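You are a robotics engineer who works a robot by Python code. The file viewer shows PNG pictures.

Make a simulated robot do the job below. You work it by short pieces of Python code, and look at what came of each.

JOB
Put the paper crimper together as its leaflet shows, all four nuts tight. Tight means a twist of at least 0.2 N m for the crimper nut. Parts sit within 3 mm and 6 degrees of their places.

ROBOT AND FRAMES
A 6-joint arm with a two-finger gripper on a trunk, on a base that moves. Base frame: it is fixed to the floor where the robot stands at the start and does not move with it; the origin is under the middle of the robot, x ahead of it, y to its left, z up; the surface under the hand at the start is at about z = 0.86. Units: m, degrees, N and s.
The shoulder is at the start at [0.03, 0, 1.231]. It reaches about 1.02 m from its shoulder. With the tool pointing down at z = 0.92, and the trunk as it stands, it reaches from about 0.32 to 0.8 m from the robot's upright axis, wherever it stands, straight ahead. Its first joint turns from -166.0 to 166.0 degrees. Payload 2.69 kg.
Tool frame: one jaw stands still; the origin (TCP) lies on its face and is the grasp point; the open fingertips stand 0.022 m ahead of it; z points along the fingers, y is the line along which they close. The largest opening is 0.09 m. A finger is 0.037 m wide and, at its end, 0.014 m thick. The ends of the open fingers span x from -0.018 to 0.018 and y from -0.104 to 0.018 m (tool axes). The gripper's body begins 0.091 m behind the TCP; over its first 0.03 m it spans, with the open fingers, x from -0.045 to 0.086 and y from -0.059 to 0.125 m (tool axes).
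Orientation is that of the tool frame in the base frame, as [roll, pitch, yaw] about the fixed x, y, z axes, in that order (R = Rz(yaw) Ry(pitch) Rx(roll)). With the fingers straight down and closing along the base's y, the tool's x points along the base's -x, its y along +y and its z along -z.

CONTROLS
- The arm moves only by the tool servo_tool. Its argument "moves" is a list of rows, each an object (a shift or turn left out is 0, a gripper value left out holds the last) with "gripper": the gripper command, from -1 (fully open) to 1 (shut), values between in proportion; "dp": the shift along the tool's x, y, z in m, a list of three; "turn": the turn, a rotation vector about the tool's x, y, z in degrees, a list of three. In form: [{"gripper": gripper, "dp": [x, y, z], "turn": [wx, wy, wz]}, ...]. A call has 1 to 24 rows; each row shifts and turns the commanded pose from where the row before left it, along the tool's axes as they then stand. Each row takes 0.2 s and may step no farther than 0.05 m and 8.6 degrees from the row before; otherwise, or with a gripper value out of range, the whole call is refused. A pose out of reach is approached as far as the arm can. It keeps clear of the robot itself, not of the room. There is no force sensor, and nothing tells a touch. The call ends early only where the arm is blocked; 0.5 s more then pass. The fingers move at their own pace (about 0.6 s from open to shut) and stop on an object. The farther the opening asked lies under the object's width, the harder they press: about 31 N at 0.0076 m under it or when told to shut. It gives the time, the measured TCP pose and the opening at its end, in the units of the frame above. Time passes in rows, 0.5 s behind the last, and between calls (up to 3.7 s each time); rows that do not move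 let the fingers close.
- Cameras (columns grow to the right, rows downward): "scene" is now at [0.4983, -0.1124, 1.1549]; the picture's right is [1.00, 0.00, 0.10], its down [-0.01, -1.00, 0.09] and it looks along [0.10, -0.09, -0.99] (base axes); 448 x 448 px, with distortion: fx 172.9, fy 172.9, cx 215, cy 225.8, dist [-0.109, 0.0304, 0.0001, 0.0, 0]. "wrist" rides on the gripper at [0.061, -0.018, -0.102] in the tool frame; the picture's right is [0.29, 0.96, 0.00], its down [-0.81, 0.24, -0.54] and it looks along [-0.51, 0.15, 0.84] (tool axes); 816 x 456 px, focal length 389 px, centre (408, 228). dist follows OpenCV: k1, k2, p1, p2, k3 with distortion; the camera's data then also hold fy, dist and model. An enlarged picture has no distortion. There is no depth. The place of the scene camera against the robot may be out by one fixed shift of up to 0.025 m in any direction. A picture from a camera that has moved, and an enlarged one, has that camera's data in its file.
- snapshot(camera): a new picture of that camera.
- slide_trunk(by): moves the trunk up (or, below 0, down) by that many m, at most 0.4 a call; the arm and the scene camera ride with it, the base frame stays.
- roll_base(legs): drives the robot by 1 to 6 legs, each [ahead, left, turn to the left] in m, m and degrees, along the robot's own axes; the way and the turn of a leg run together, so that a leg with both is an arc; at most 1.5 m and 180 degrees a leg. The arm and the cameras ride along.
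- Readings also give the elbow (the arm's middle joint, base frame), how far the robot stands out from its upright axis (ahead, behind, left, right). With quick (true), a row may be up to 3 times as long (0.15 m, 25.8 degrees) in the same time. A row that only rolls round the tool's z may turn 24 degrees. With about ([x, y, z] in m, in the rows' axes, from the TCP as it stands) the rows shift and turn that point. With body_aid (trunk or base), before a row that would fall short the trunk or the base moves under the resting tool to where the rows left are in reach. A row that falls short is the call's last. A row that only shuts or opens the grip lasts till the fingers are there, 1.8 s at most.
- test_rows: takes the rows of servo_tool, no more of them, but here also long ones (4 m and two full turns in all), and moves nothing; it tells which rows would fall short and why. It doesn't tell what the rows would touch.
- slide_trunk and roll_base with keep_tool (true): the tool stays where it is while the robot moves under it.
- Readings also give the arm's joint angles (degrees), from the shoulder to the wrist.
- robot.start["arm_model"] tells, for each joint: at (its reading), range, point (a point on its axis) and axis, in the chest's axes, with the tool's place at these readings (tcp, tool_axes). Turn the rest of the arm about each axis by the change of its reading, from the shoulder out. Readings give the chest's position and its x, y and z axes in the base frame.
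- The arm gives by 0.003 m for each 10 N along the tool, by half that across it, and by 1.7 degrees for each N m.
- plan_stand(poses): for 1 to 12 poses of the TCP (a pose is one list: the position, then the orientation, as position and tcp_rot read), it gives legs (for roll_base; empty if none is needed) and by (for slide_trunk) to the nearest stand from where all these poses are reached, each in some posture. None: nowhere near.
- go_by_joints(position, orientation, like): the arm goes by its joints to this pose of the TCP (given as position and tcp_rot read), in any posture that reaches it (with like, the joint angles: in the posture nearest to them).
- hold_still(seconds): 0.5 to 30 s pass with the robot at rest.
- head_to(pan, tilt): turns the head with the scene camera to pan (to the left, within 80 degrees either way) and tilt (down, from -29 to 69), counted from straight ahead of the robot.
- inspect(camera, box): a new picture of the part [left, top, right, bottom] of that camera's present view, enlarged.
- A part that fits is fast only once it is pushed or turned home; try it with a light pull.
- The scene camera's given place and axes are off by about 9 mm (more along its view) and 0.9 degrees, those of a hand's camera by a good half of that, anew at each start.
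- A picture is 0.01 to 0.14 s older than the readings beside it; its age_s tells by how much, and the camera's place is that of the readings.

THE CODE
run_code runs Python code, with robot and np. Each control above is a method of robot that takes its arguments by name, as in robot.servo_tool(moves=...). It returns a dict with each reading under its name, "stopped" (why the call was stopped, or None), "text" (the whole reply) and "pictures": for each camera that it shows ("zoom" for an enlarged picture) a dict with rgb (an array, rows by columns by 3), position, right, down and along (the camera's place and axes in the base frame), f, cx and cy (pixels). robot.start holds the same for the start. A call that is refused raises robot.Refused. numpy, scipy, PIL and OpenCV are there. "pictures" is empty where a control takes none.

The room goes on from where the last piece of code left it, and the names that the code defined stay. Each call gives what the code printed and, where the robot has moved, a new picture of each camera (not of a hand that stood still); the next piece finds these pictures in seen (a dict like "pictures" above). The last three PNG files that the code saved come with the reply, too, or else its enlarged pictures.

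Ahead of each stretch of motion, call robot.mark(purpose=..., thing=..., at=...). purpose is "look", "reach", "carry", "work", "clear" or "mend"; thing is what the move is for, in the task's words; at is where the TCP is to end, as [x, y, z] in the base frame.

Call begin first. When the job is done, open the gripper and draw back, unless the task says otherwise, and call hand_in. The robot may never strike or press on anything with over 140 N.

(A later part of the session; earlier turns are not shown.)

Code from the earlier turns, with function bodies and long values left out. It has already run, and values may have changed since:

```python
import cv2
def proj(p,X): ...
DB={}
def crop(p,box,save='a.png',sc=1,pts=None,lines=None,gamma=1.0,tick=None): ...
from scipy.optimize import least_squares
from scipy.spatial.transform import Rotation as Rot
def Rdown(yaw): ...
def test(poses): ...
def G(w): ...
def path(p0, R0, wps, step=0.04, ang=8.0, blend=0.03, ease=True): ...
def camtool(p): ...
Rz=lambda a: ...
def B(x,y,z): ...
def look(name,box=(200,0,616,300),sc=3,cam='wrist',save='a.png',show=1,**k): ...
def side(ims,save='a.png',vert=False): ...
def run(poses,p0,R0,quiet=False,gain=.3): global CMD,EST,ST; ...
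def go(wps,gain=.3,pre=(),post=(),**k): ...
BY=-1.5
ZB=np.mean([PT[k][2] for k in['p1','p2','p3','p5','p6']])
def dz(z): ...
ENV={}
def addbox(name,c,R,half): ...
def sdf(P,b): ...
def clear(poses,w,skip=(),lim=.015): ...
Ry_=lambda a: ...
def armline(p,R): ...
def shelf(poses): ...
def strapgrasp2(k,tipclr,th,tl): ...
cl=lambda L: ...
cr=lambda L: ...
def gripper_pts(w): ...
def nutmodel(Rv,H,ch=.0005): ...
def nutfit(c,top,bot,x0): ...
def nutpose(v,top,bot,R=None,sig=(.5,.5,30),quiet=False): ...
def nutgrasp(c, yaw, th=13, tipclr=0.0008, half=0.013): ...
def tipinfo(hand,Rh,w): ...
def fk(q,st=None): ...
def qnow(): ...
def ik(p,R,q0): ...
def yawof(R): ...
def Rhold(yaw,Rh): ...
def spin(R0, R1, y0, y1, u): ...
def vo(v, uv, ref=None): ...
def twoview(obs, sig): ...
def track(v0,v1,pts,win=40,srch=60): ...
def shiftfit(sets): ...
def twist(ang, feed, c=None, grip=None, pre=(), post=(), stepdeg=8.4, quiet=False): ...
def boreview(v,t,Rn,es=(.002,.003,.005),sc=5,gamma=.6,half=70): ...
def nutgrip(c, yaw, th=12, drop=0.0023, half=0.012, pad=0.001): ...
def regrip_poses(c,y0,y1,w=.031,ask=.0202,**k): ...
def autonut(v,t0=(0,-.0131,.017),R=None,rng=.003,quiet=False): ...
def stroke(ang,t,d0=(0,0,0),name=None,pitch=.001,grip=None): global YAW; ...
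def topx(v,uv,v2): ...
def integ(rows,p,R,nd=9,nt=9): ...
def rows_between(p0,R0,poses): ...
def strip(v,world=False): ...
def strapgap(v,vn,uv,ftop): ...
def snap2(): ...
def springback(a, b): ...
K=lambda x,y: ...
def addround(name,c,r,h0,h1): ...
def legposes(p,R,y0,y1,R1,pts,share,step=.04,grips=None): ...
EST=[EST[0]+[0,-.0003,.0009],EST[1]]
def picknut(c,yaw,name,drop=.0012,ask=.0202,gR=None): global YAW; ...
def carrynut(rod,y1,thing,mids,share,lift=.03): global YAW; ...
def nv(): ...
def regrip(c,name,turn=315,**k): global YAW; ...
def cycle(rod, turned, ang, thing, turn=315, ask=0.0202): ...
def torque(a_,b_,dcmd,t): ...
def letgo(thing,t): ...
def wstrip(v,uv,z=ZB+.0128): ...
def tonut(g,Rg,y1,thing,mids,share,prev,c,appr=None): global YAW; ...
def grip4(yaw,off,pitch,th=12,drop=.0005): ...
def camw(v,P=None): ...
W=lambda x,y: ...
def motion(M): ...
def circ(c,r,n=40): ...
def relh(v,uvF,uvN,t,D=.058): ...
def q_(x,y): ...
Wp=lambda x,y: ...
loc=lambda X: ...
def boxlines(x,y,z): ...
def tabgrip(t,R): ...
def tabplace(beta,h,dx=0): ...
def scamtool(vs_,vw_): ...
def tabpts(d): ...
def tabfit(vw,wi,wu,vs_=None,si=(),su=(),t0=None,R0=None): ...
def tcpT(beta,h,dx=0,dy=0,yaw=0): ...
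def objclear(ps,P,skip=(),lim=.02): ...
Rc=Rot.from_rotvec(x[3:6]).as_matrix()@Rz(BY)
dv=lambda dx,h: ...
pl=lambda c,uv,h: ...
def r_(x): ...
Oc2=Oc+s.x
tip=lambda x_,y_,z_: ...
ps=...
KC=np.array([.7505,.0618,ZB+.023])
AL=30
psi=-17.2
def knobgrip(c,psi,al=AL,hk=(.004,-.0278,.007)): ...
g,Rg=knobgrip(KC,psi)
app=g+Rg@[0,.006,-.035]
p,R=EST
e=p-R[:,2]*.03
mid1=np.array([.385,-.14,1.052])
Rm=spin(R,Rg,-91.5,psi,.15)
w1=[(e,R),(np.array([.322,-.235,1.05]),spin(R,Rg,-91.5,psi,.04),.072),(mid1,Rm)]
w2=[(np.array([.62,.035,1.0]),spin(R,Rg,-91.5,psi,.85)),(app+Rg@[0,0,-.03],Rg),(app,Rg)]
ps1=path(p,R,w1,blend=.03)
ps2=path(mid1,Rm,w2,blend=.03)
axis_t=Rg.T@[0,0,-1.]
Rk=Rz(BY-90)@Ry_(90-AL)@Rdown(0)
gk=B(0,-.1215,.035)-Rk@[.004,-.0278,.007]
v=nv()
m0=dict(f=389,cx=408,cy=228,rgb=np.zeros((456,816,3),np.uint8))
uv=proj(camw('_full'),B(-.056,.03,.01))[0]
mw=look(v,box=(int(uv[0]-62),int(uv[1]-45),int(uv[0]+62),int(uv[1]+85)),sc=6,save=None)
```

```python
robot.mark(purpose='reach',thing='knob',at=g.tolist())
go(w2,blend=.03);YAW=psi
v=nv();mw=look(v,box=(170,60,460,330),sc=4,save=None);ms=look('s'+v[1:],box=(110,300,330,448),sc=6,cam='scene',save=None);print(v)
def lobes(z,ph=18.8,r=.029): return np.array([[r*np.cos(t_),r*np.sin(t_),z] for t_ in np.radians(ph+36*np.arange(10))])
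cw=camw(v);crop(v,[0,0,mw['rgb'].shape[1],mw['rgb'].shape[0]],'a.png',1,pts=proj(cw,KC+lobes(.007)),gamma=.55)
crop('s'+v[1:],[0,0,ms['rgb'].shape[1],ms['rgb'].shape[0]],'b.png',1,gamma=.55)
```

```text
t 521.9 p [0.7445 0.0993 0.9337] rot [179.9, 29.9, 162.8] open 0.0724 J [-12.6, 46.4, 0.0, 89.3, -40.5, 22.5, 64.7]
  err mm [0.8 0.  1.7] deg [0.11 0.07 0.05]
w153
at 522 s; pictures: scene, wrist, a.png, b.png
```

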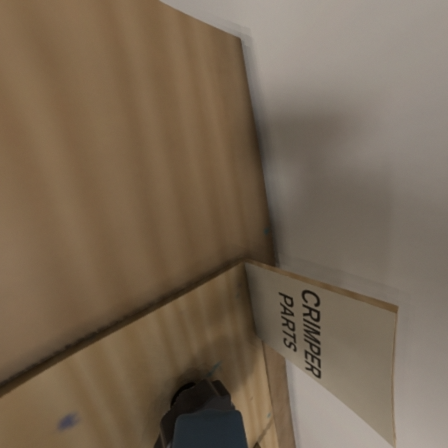

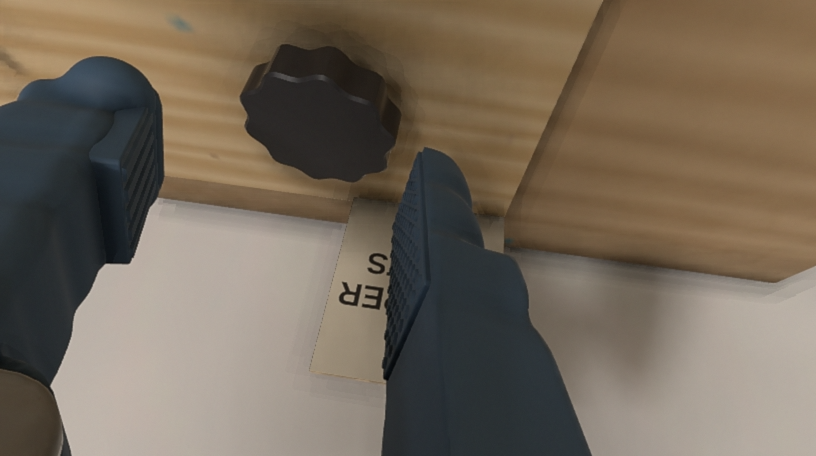

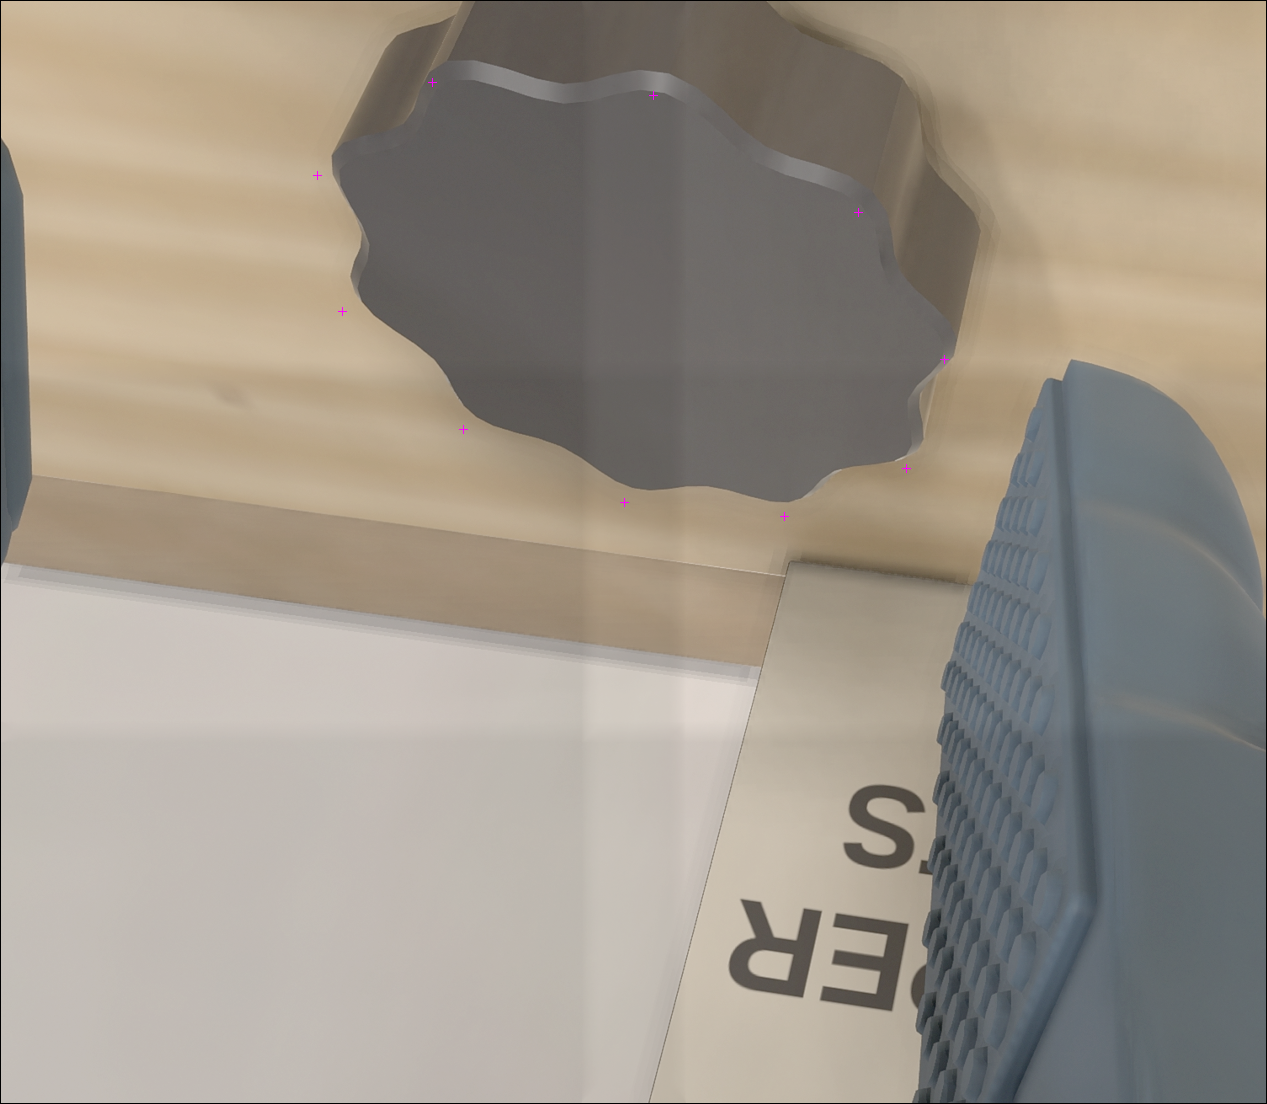

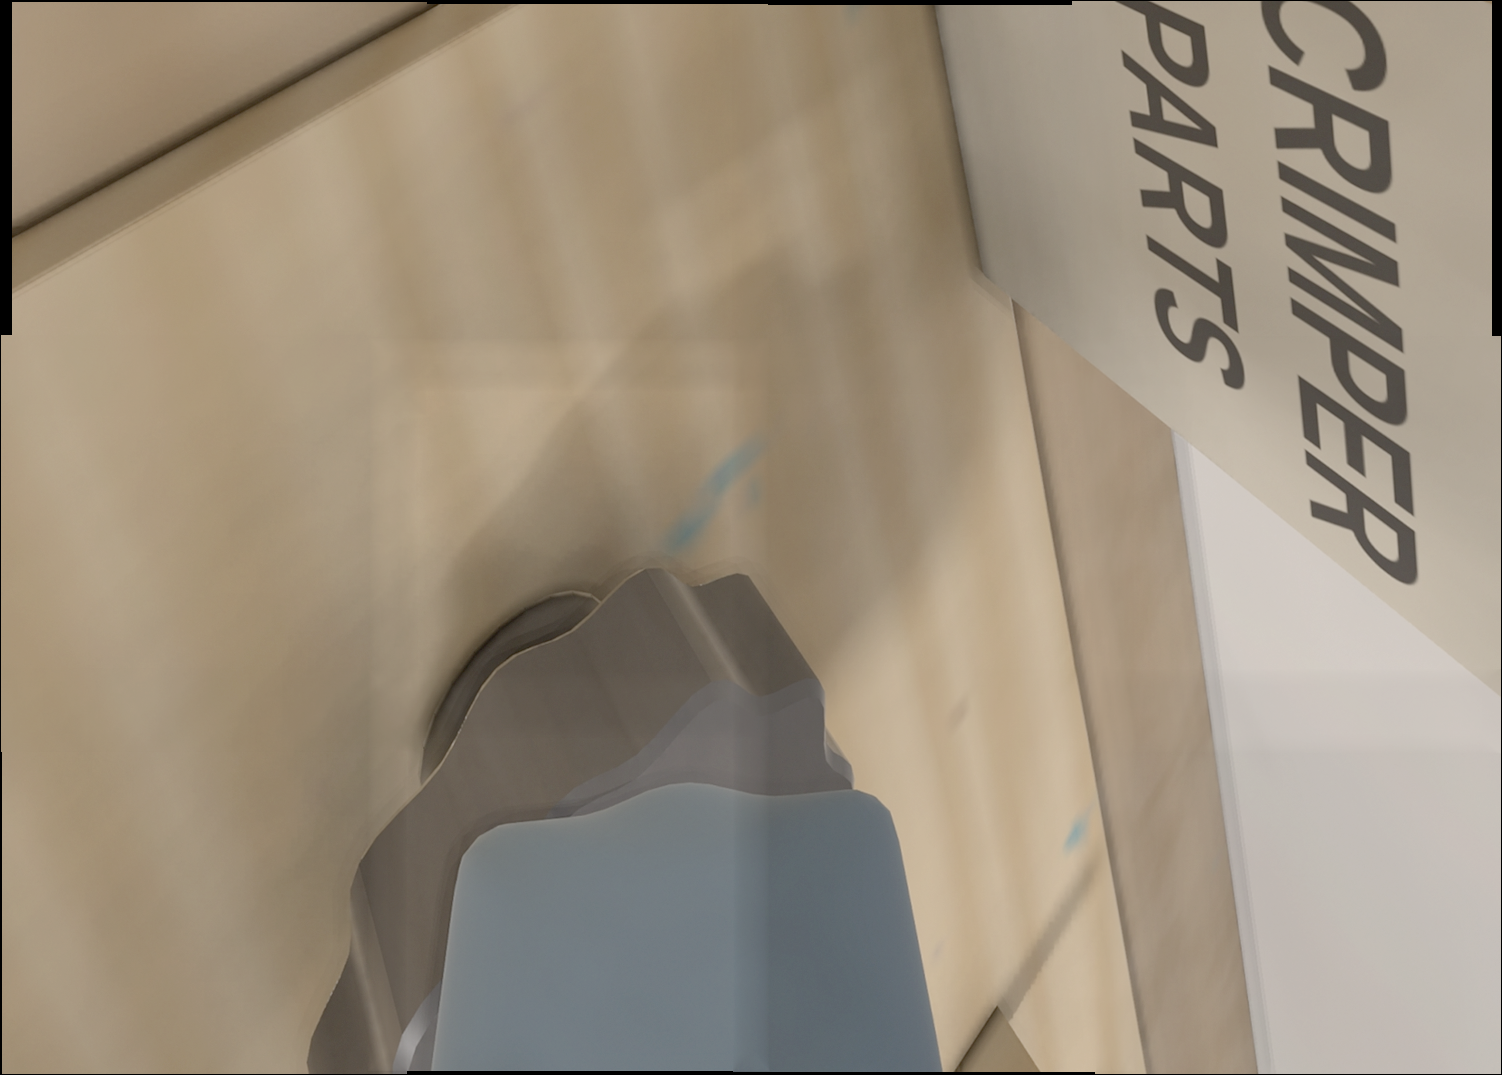

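```python
def knobsd(c,uv,t,R,prm):
    R0_,A_,Hh,ch=prm;o=R.T@(c['position']-t)
    D=(np.outer((uv[:,0]-c['cx'])/c['f'],c['right'])+np.outer((uv[:,1]-c['cy'])/c['f'],c['down'])+c['along'])@R
    zs=np.r_[-Hh,np.linspace(-Hh+ch,Hh-ch,15),Hh];cut=np.r_[ch,np.zeros(15),ch]
    s_=(zs[None]-o[2])/D[:,2:3];X_=o[0]+s_*D[:,:1];Y_=o[1]+s_*D[:,1:2]
    return (np.hypot(X_,Y_)-(R0_+A_*np.cos(10*np.arctan2(Y_,X_))-cut)).min(1)
def contour(v,thr=None,excl=None):
    im=DB[v]['rgb'].astype(np.float32);gr=cv2.GaussianBlur(im[...,0],(0,0),1.0)
    thr=thr or cv2.threshold(gr.astype(np.uint8),0,255,cv2.THRESH_OTSU)[0]
    cs_,_=cv2.findContours((gr<thr).astype(np.uint8),cv2.RETR_LIST,cv2.CHAIN_APPROX_NONE)
    return np.concatenate([c_[:,0] for c_ in cs_ if len(c_)>200]).astype(float)[::4],thr
KP=np.array([.0276,.0014,.008,.001])
def knobfit(v,t0,R0,thr=None,free=False,sig=(.3,.3,10),keep=None,gate=(.003,.0012,.0006)):
    c=camtool(DB[v]);U,thr=contour(v,thr);x=np.zeros(10)
    if keep is not None: U=U[keep(U)]
    f=lambda x,U:knobsd(c,U,t0+x[:3],R0@Rot.from_rotvec(x[3:6]).as_matrix(),KP+x[6:])
    for gt in gate:
        Us=U[np.abs(f(x,U))<gt]
        x=least_squares(lambda x:np.r_[f(x,Us)/.0002/3,x[3:6]/np.radians(sig),x[6:]/(np.array([.0002,.0005,.0007,.0005]) if free else 1e-6)],x,x_scale=.001,loss='soft_l1',f_scale=.4).x
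    t_=t0+x[:3];R_=R0@Rot.from_rotvec(x[3:6]).as_matrix()
    print('thr',thr,len(Us),'t',np.round(t_*1e3,2),'rot',np.round(np.degrees(x[3:6]),2),'prm',np.round((KP+x[6:])*1e3,2),'rms',np.round(f(x,Us).std()*1e3,2))
    an=np.linspace(0,2*np.pi,200);pr=KP+x[6:];rr=pr[0]+pr[1]*np.cos(10*an)
    L=[proj(c,np.c_[rr*np.cos(an),rr*np.sin(an),0*an+z]@R_.T+t_) for z in (pr[2]-pr[3],-pr[2]+pr[3])]
    h,w_=DB[v]['rgb'].shape[:2];crop(v,[0,0,w_,h],'a.png',1,pts=Us[::4],lines=L,gamma=.55)
    return t_,R_,pr
look('w153k',box=(225,25,415,195),sc=5,save=None)
tk,Rk_,pr=knobfit('w153k',EST[1].T@(KC-EST[0]),EST[1].T@Rz(18.8),thr=70,free=True)
print(EST[0]+EST[1]@tk,Rot.from_matrix(EST[1]@Rk_).as_euler('xyz',degrees=True))
```

```text
thr 70 2083 t [  58.09  -10.25 -100.08] rot [0.05 0.   0.35] prm [ 3.62  1.42 12.18  0.8 ] rms 0.01
[0.6451 0.1191 0.9902] [ 0.0473  0.0013 19.1474]
at 522 s; pictures: a.png
```

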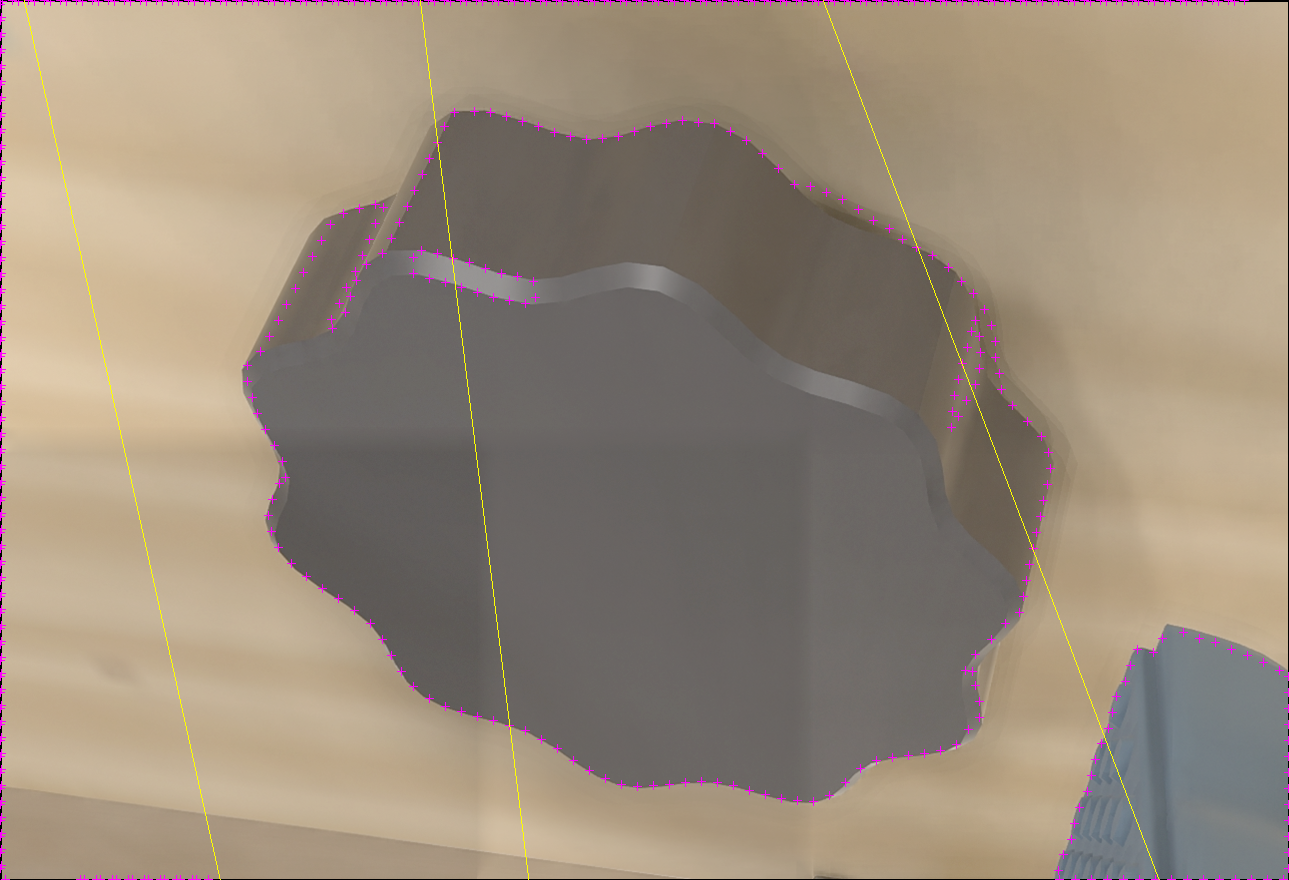

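```python
def knobfit(v,t0,R0,thr=None,free=False,sig=(.3,.3,10),keep=None,gate=(.003,.0012,.0005),U=None):
    c=camtool(DB[v]);h,w_=DB[v]['rgb'].shape[:2]
    if U is None: U,thr=contour(v,thr)
    U=np.array(U,float);x=np.zeros(9);U=U[(U[:,0]>8)&(U[:,1]>8)&(U[:,0]<w_-8)&(U[:,1]<h-8)]
    if keep is not None: U=U[keep(U)]
    P=lambda x:KP+np.r_[-x[6],x[6:]]
    r0=np.linalg.norm(t0-c['position'])
    f=lambda x,U:knobsd(c,U,t0+x[:3],R0@Rot.from_rotvec(x[3:6]).as_matrix(),P(x))*r0/np.linalg.norm(t0+x[:3]-c['position'])
    for gt in gate:
        Us=U[np.abs(f(x,U))<gt]
        def res(x):
            e=f(x,Us)/.0002;e=np.sign(e)*np.sqrt(2*np.log1p(e*e/2))
            return np.r_[e/2,x[:3]/.004,x[3:6]/np.radians(sig),x[6:]/(np.array([.0005,.0007,.0005]) if free else 1e-6)]
        x=least_squares(res,x,x_scale=.001).x
    t_=t0+x[:3];R_=R0@Rot.from_rotvec(x[3:6]).as_matrix();pr=P(x)
    print('thr',thr,len(Us),'t',np.round(t_*1e3,2),'rot',np.round(np.degrees(x[3:6]),2),'prm',np.round(pr*1e3,2),'rms',np.round(f(x,Us).std()*1e3,2))
    an=np.linspace(0,2*np.pi,200);rr=pr[0]+pr[1]*np.cos(10*an)
    L=[proj(c,np.c_[rr*np.cos(an),rr*np.sin(an),0*an+z]@R_.T+t_) for z in (pr[2]-pr[3],-pr[2]+pr[3])]
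    crop(v,[0,0,w_,h],'a.png',1,pts=Us[::max(1,len(Us)//150)],lines=L,gamma=.55)
    return t_,R_,pr
tk,Rk_,pr=knobfit('w153k',EST[1].T@(KC-EST[0]),EST[1].T@Rz(18.8),thr=70,free=True)
print(EST[0]+EST[1]@tk,Rot.from_matrix(EST[1]@Rk_).as_euler('xyz',degrees=True))
```

```text
thr 70 500 t [  5.21 -33.54  45.75] rot [-0.32  0.13 -0.3 ] prm [27.57  1.43  7.99  0.88] rms 0.17
[0.7516 0.0618 0.8902] [-0.3213  0.126  18.4963]
at 522 s; pictures: a.png
```

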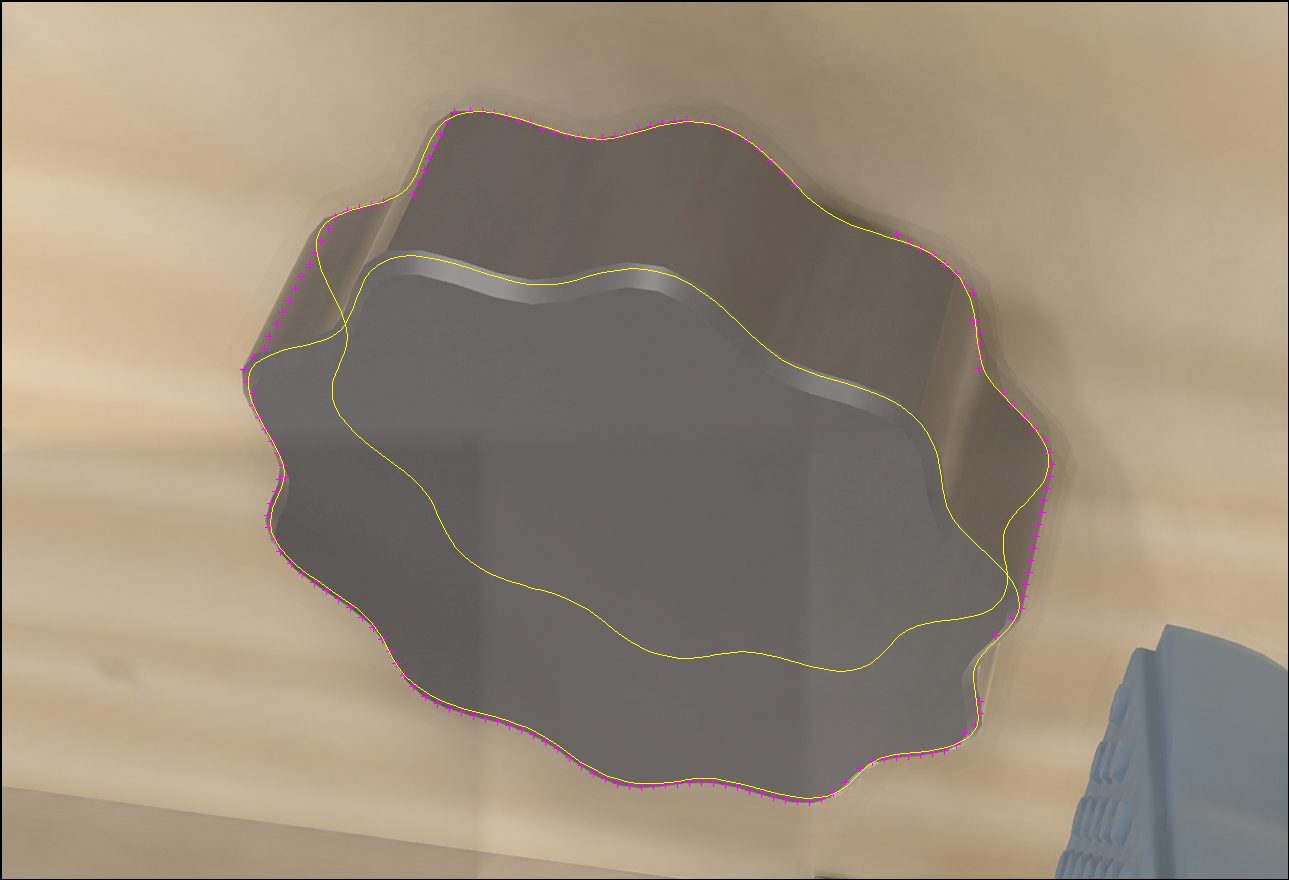

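```python
KC=np.array([.7511,.0619,.8911]);psi=-17.5
g,Rg=knobgrip(KC,psi,hk=(.004,-.0286,.007));p,R=EST
robot.mark(purpose='reach',thing='knob',at=g.tolist())
run([(g+Rg@[0,.004,-.018],Rg,G(.068)),(g+Rg@[0,.003,-.002],Rg),(g+Rg@[0,.0003,0],Rg),(g+Rg@[0,.0003,0],Rg),(g+Rg@[0,.0003,0],Rg,G(.046))],p,R,gain=0);YAW=psi
v=nv();look(v,box=(190,50,450,280),sc=4,save=None);look('s'+v[1:],box=(110,330,330,448),sc=6,cam='scene',save='b.png',gamma=.55);print(v)
side([crop(v,[0,0,DB[v]['rgb'].shape[1],DB[v]['rgb'].shape[0]],None,1,gamma=.55)],'c.png')
```

```text
t 523.6 p [0.759  0.0903 0.8994] rot [-179.8, 30.2, 162.3] open 0.055 J [-11.6, 50.9, 0.0, 86.3, -43.5, 21.1, 67.4]
  err mm [-0.8  0.8  0.2] deg [-0.23 -0.14 -0.3 ]
w154
at 524 s; pictures: scene, wrist, b.png, c.png
```

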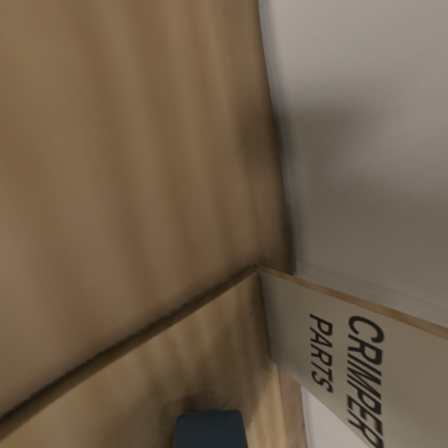

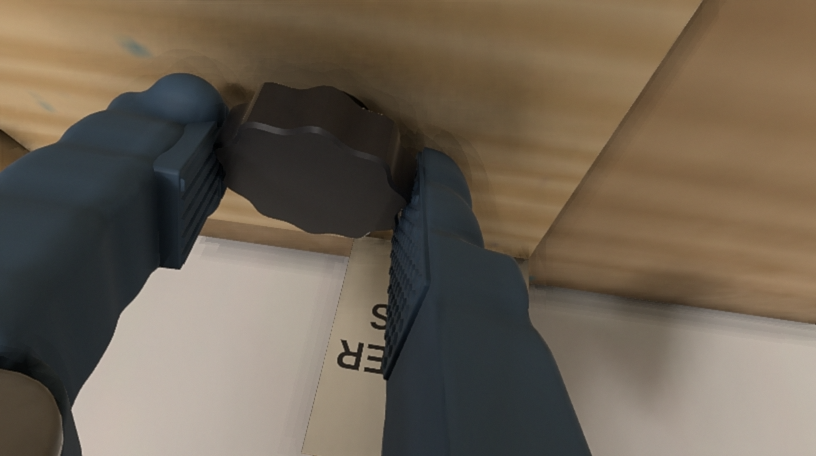

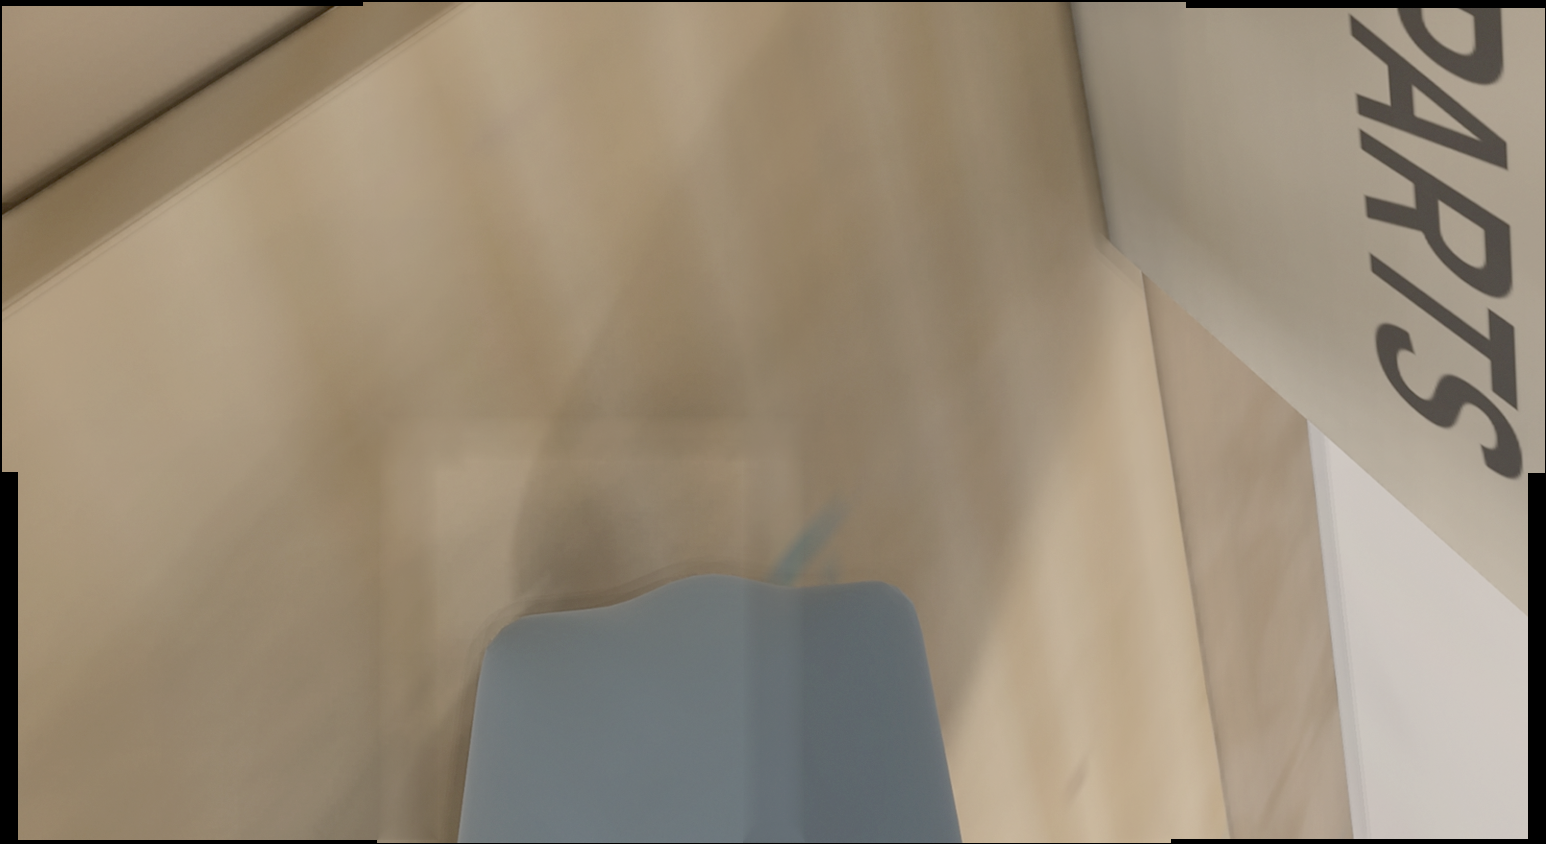

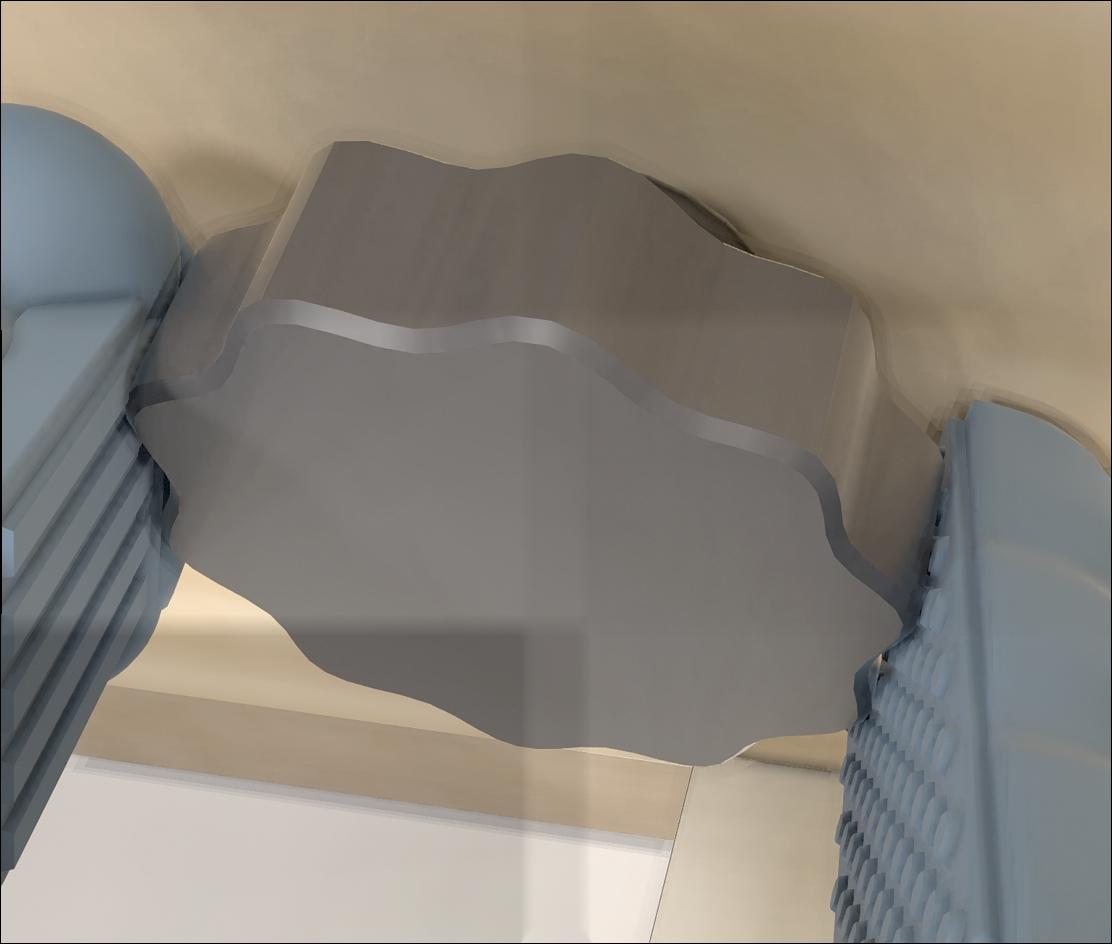

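```python
hK,RhK,pr=knobfit('w154',np.array([.004,-.0283,.007]),EST[1].T@Rz(18.5),thr=85,free=True,sig=(1.5,1.5,10),keep=lambda U:(U[:,0]>185)&(U[:,0]<870))
print(EST[0]+EST[1]@hK,Rot.from_matrix(EST[1]@RhK).as_euler('xyz',degrees=True),'hub dir',-RhK[:,2])
an=np.linspace(0,2*np.pi,30);KPTS=np.array([[r*np.cos(t_),r*np.sin(t_),z] for r,z in((.029,.008),(.029,-.008),(.013,-.022)) for t_ in an])
def knobtcp(gap,dx=0,dz_=0):
    R_=Rz(BY-90)@Ry_(90-AL)@Rdown(0);a0=R_@-RhK[:,2];a1=Rz(BY)[:,1];R_=Rot.from_rotvec(np.cross(a0,a1)).as_matrix()@R_
    return B(dx,-.112-gap-.022,.035+dz_)-R_@hK,R_
gK,RK=knobtcp(.02);p,R=EST
wK=[(p+[-.005,0,.045],R)]+legposes(p,R,psi,-91.5,RK,[np.array([.62,-.10,1.01]),np.array([.53,-.30,1.0]),np.array([.44,-.445,.965]),gK+[0,-.012,.015],gK],[.25,.55,.88,1,1])
ps=path(p,R,wK,blend=.04,step=.04,ang=8.4)
print(len(ps),clear(ps[1:],.056,skip=('knoba','knobb','knobc'),lim=.045),'|',objclear(ps[1:],KPTS@RhK.T+hK,skip=('knoba','knobb','knobc'),lim=.04),shelf(ps),test(ps[::2]+[ps[-1]]),gK)
for k in('leaflet','frameR','nutRFa','frameL'): print(k,np.round([sdf(armline(q[0],q[1]),ENV[k]).min()*1e3 for q in ps]))
```

```text
thr 85 253 t [  3.82 -26.58   7.29] rot [-0.71  0.45 -1.14] prm [27.53  1.47  8.13  0.97] rms 0.16
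[0.7521 0.064  0.8909] [-0.7126  0.4398 17.3539] hub dir [ 0.4992 -0.0146  0.8663]
21 nutRFc-moving 12.1@13; nutRFa-moving 12.1@13; strapR-moving 12.6@13; frameR-moving 13.5@13; nutRFb-moving 18.8@13; bench-fixed 20.1@19; rodRF-moving 21.2@13; bench-moving 25.6@19; redR-moving 29.3@14; blackR-moving 31.3@14; shaft1-fixed 32.4@19; shaft1-moving 39.5@19; whiteR-moving 42.7@14; shaft2-moving 44.0@14; whiteR-fixed 44.0@19; brassR-fixed 44.3@19 | bench 18.0@19; shaft1 20.9@19; frameR 21.3@14; strapR 22.6@14; nutRFa 23.2@14; nutRFc 23.2@14; nutRFb 26.5@14; rodRF 30.7@14; redR 37.9@14; plate 38.8@19; blackR 39.6@14 shelf 108@8 every row is in reach [ 0.4035 -0.4233  0.9113]
leaflet [496. 491. 466. 441. 417. 393. 370. 345. 311. 278. 250. 231. 222. 223. 226. 232. 238. 245. 255. 264. 258.]
frameR [517. 519. 501. 482. 461. 441. 421. 400. 373. 346. 323. 305. 292. 279. 269. 263. 260. 253. 238. 226. 218.]
nutRFa [509. 510. 493. 473. 452. 430. 409. 387. 359. 331. 307. 287. 274. 261. 250. 245. 242. 235. 228. 224. 216.]
frameL [387. 392. 379. 366. 352. 341. 333. 325. 316. 311. 310. 315. 324. 333. 341. 349. 348. 334. 328. 329. 327.]
at 524 s; pictures: scene, wrist, a.png
```

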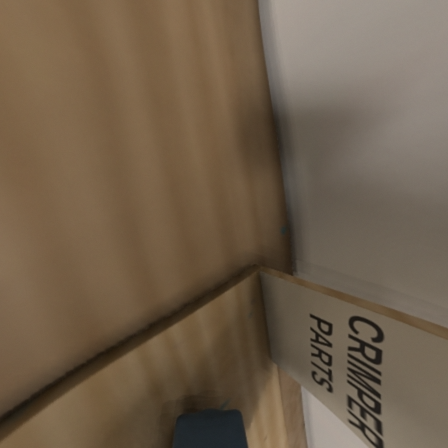

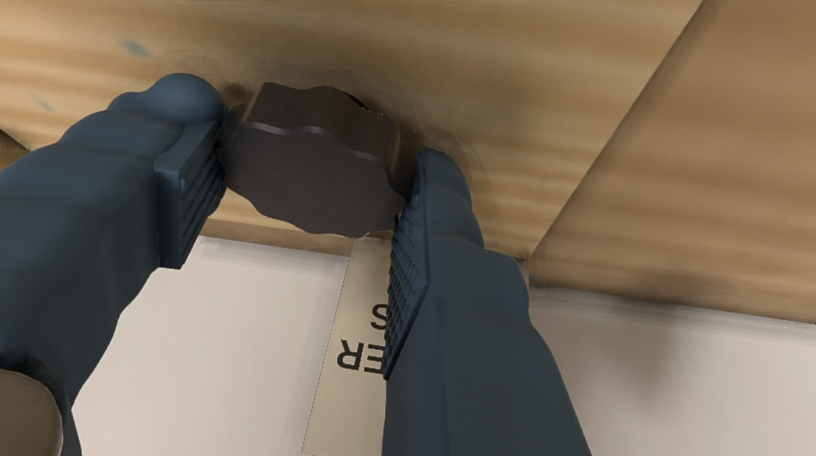

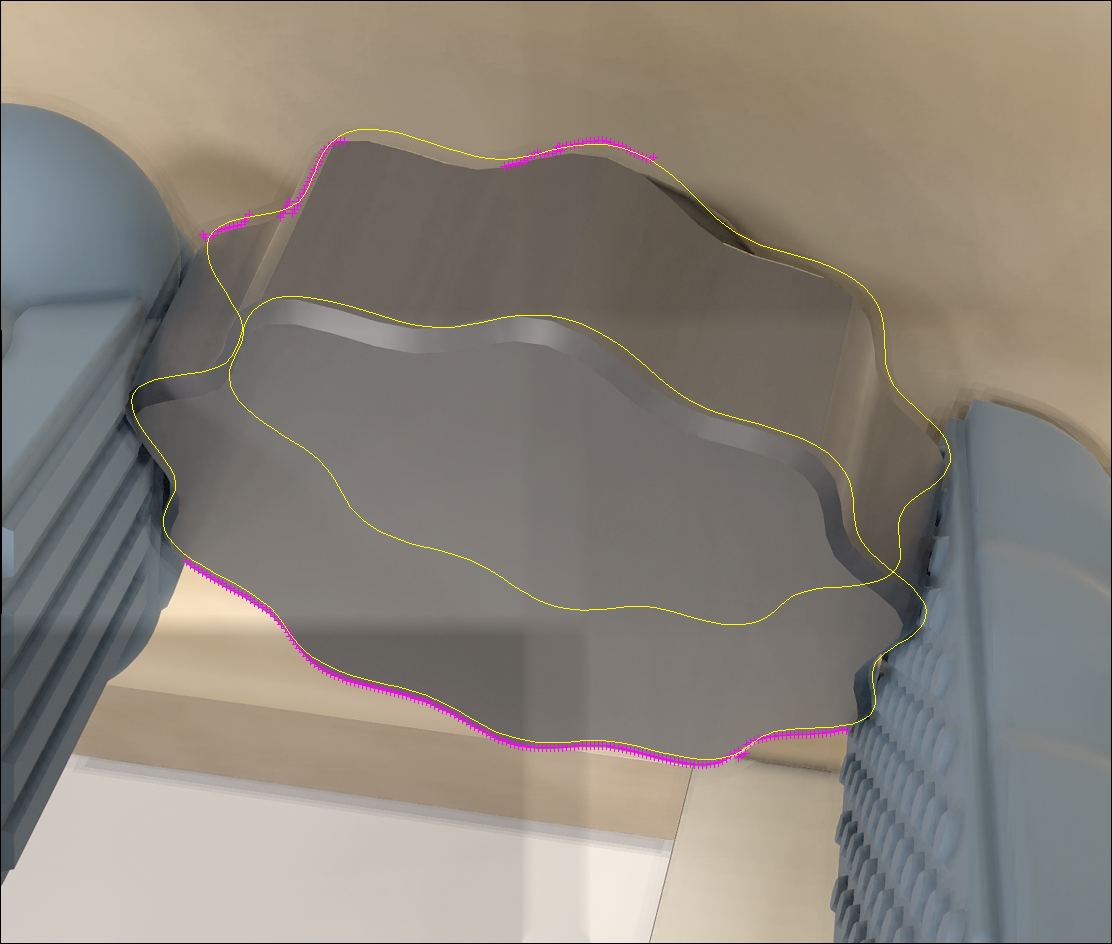

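```python
hK=np.array([.004,-.0277,.0085]);RhK=EST[1].T@Rz(18)
for k in('knoba','knobb','knobc'): ENV.pop(k)
gK,RK=knobtcp(.02);p,R=EST
wK=[(p+[-.005,0,.045],R)]+legposes(p,R,psi,-91.5,RK,[np.array([.63,-.10,1.0]),np.array([.55,-.31,.995]),np.array([.47,-.455,.96]),gK+[0,-.014,.012],gK],[.25,.55,.88,1,1])
ps=path(p,R,wK,blend=.04,step=.04,ang=8.4);ts_=test(ps[::2]+[ps[-1]])
print(len(ps),clear(ps[1:],.056,lim=.05),'|',objclear(ps[1:],KPTS@RhK.T+hK,lim=.04),shelf(ps),ts_,gK)
if ts_.startswith('every'):
    robot.mark(purpose='carry',thing='knob',at=knobtcp(-.0125)[0].tolist())
    go(wK,blend=.04,step=.04,ang=8.4);YAW=-91.5
    v=nv();look(v,box=(190,0,460,280),sc=4,save='a.png',gamma=.6);look('s'+v[1:],box=(60,250,330,448),sc=5,cam='scene',save='b.png',gamma=.7);print(v)
```

```text
21 bench-fixed 20.5@19; bench-moving 26.0@19; shaft1-fixed 33.5@19; frameR-moving 36.5@13; strapR-moving 36.9@13; nutRFa-moving 37.6@13; nutRFc-moving 37.6@13; shaft1-moving 40.2@19; leaflet-body 41.1@12; nutRFb-moving 44.2@13; whiteR-fixed 45.0@19; brassR-fixed 45.3@19; rodRF-moving 45.9@13; frameR-fixed 46.6@19; board-fixed 47.4@0 | bench 18.0@19; shaft1 20.9@19; plate 38.8@19 shelf 107@8 would fall short: row 10 (row 10: joint 5 at its end (1 is at the shoulder); short by 0.009 m and 2.0 degrees; another posture of the arm reaches the last pose; with body_aid the robot looks for a place from which the rows are in reach) [ 0.4047 -0.4241  0.9118]
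at 524 s; pictures: scene, wrist
```

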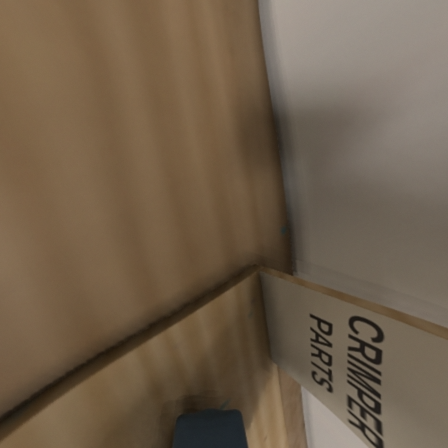

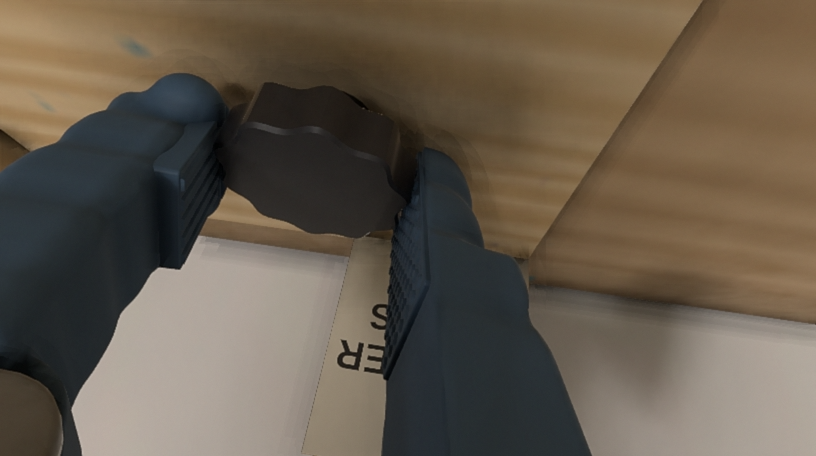

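```python
def track_q(ps,dzt=0):
    q=qnow();out=[]
    for i,z in enumerate(ps):
        q,e=ik(np.array(z[0])-[0,0,dzt*min(1,i/8)],z[1],q);out.append(np.r_[q,e])
    return np.array(out)
fin=[knobtcp(0),knobtcp(-.016),knobtcp(.03)]
for dzt in (0,.1,.2):
    Q=track_q(ps+fin,dzt);print(dzt);print(np.round(Q[[8,12,15,17,18,19,20,21,22,23]],0))
```

```text
0
[[ 15.  37.  91.   1.  51.  26.   0.]
 [ 32.  47.  73.   8.  76.  21.   0.]
 [ 46.  63.  51.  16.  98.  23.   0.]
 [ 53.  78.  28.  24. 117.  31.   0.]
 [ 57.  77.  35.  27. 116.  31.   0.]
 [ 60.  75.  45.  29. 112.  29.   0.]
 [ 60.  74.  51.  29. 109.  27.   0.]
 [ 59.  71.  57.  29. 106.  26.   0.]
 [ 58.  69.  62.  29. 103.  25.   0.]
 [ 60.  76.  47.  29. 111.  28.   0.]]
0.1
[[ 15.  45.  93.   1.  40.  26.   0.]
 [ 32.  55.  75.   8.  66.  20.   0.]
 [ 46.  71.  51.  16.  91.  21.   0.]
 [ 53.  93.  12.  24. 118.  32.   0.]
 [ 57. 100.   2.  30. 124.  36.   0.]
 [ 60. 110. -11.  37. 131.  43.   0.]
 [ 60. 114. -17.  38. 132.  45.   0.]
 [ 59. 118. -26.  41. 135.  50.   0.]
 [ 58. 121. -31.  44. 136.  53.   0.]
 [ 60. 111. -12.  37. 131.  43.   0.]]
0.2
[[ 15.  56.  91.   1.  32.  26.   0.]
 [ 32.  65.  72.   9.  59.  19.   0.]
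 [ 46.  82.  43.  16.  88.  20.   0.]
 [ 54. 100.  12.  23. 107.  29.   4.]
 [ 57. 102.  12.  27. 109.  30.   5.]
 [ 60. 105.  12.  30. 112.  31.   3.]
 [ 60. 107.  12.  30. 112.  31.   2.]
 [ 59. 115.  -4.  33. 120.  36.   0.]
 [ 58. 120. -14.  35. 124.  40.   0.]
 [ 60. 106.  12.  30. 111.  30.   3.]]
at 524 s; pictures: none, as the robot has not moved
```

```python
gK,RK=knobtcp(.018);p,R=EST
wK=[(p+[-.005,0,.045],R)]+legposes(p,R,psi,-91.5,RK,[np.array([.63,-.10,1.0]),np.array([.55,-.31,.99]),np.array([.47,-.435,.96]),gK+[.008,-.006,.012],gK],[.22,.48,.74,.96,1])
ps=path(p,R,wK,blend=.04,step=.04,ang=8.4);ts_=test(ps)
Q=track_q(ps);print(np.round(Q[:,4]))
cl=clear(ps[1:],.056,lim=.04);print(len(ps),cl,'|',objclear(ps[1:],KPTS@RhK.T+hK,lim=.04),shelf(ps),ts_,gK)
if ts_.startswith('every') and float(cl.split()[1].split('@')[0])>12:
    robot.mark(purpose='carry',thing='knob',at=knobtcp(-.0125)[0].tolist())
    go(wK,blend=.04,step=.04,ang=8.4);YAW=-91.5
    v=nv();look(v,box=(190,0,460,280),sc=4,save='a.png',gamma=.6);look('s'+v[1:],box=(60,250,330,448),sc=5,cam='scene',save='b.png',gamma=.7);print(v)
```

```text
[ 22.  24.  26.  28.  31.  35.  39.  43.  47.  52.  57.  63.  69.  77.  84.  93. 100. 104. 107. 109. 109.]
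21 bench-fixed 20.5@19; bench-moving 26.0@19; shaft1-fixed 32.2@19; shaft1-moving 38.6@19 | bench 18.0@19; shaft1 19.0@19; plate 37.2@19; brassR 38.5@19; whiteR 38.5@19 shelf 115@8 every row is in reach [ 0.4048 -0.4221  0.9118]
t 528.9 p [ 0.4046 -0.4213  0.9109] rot [179.6, -60.2, 89.2] open 0.055 J [59.5, 72.0, 0.0, 53.8, 28.7, 107.7, 26.3]
  err mm [-0.2  0.8 -0.9] deg [ 0.2  -0.2   0.35]
w155
at 529 s; pictures: scene, wrist, a.png, b.png
```

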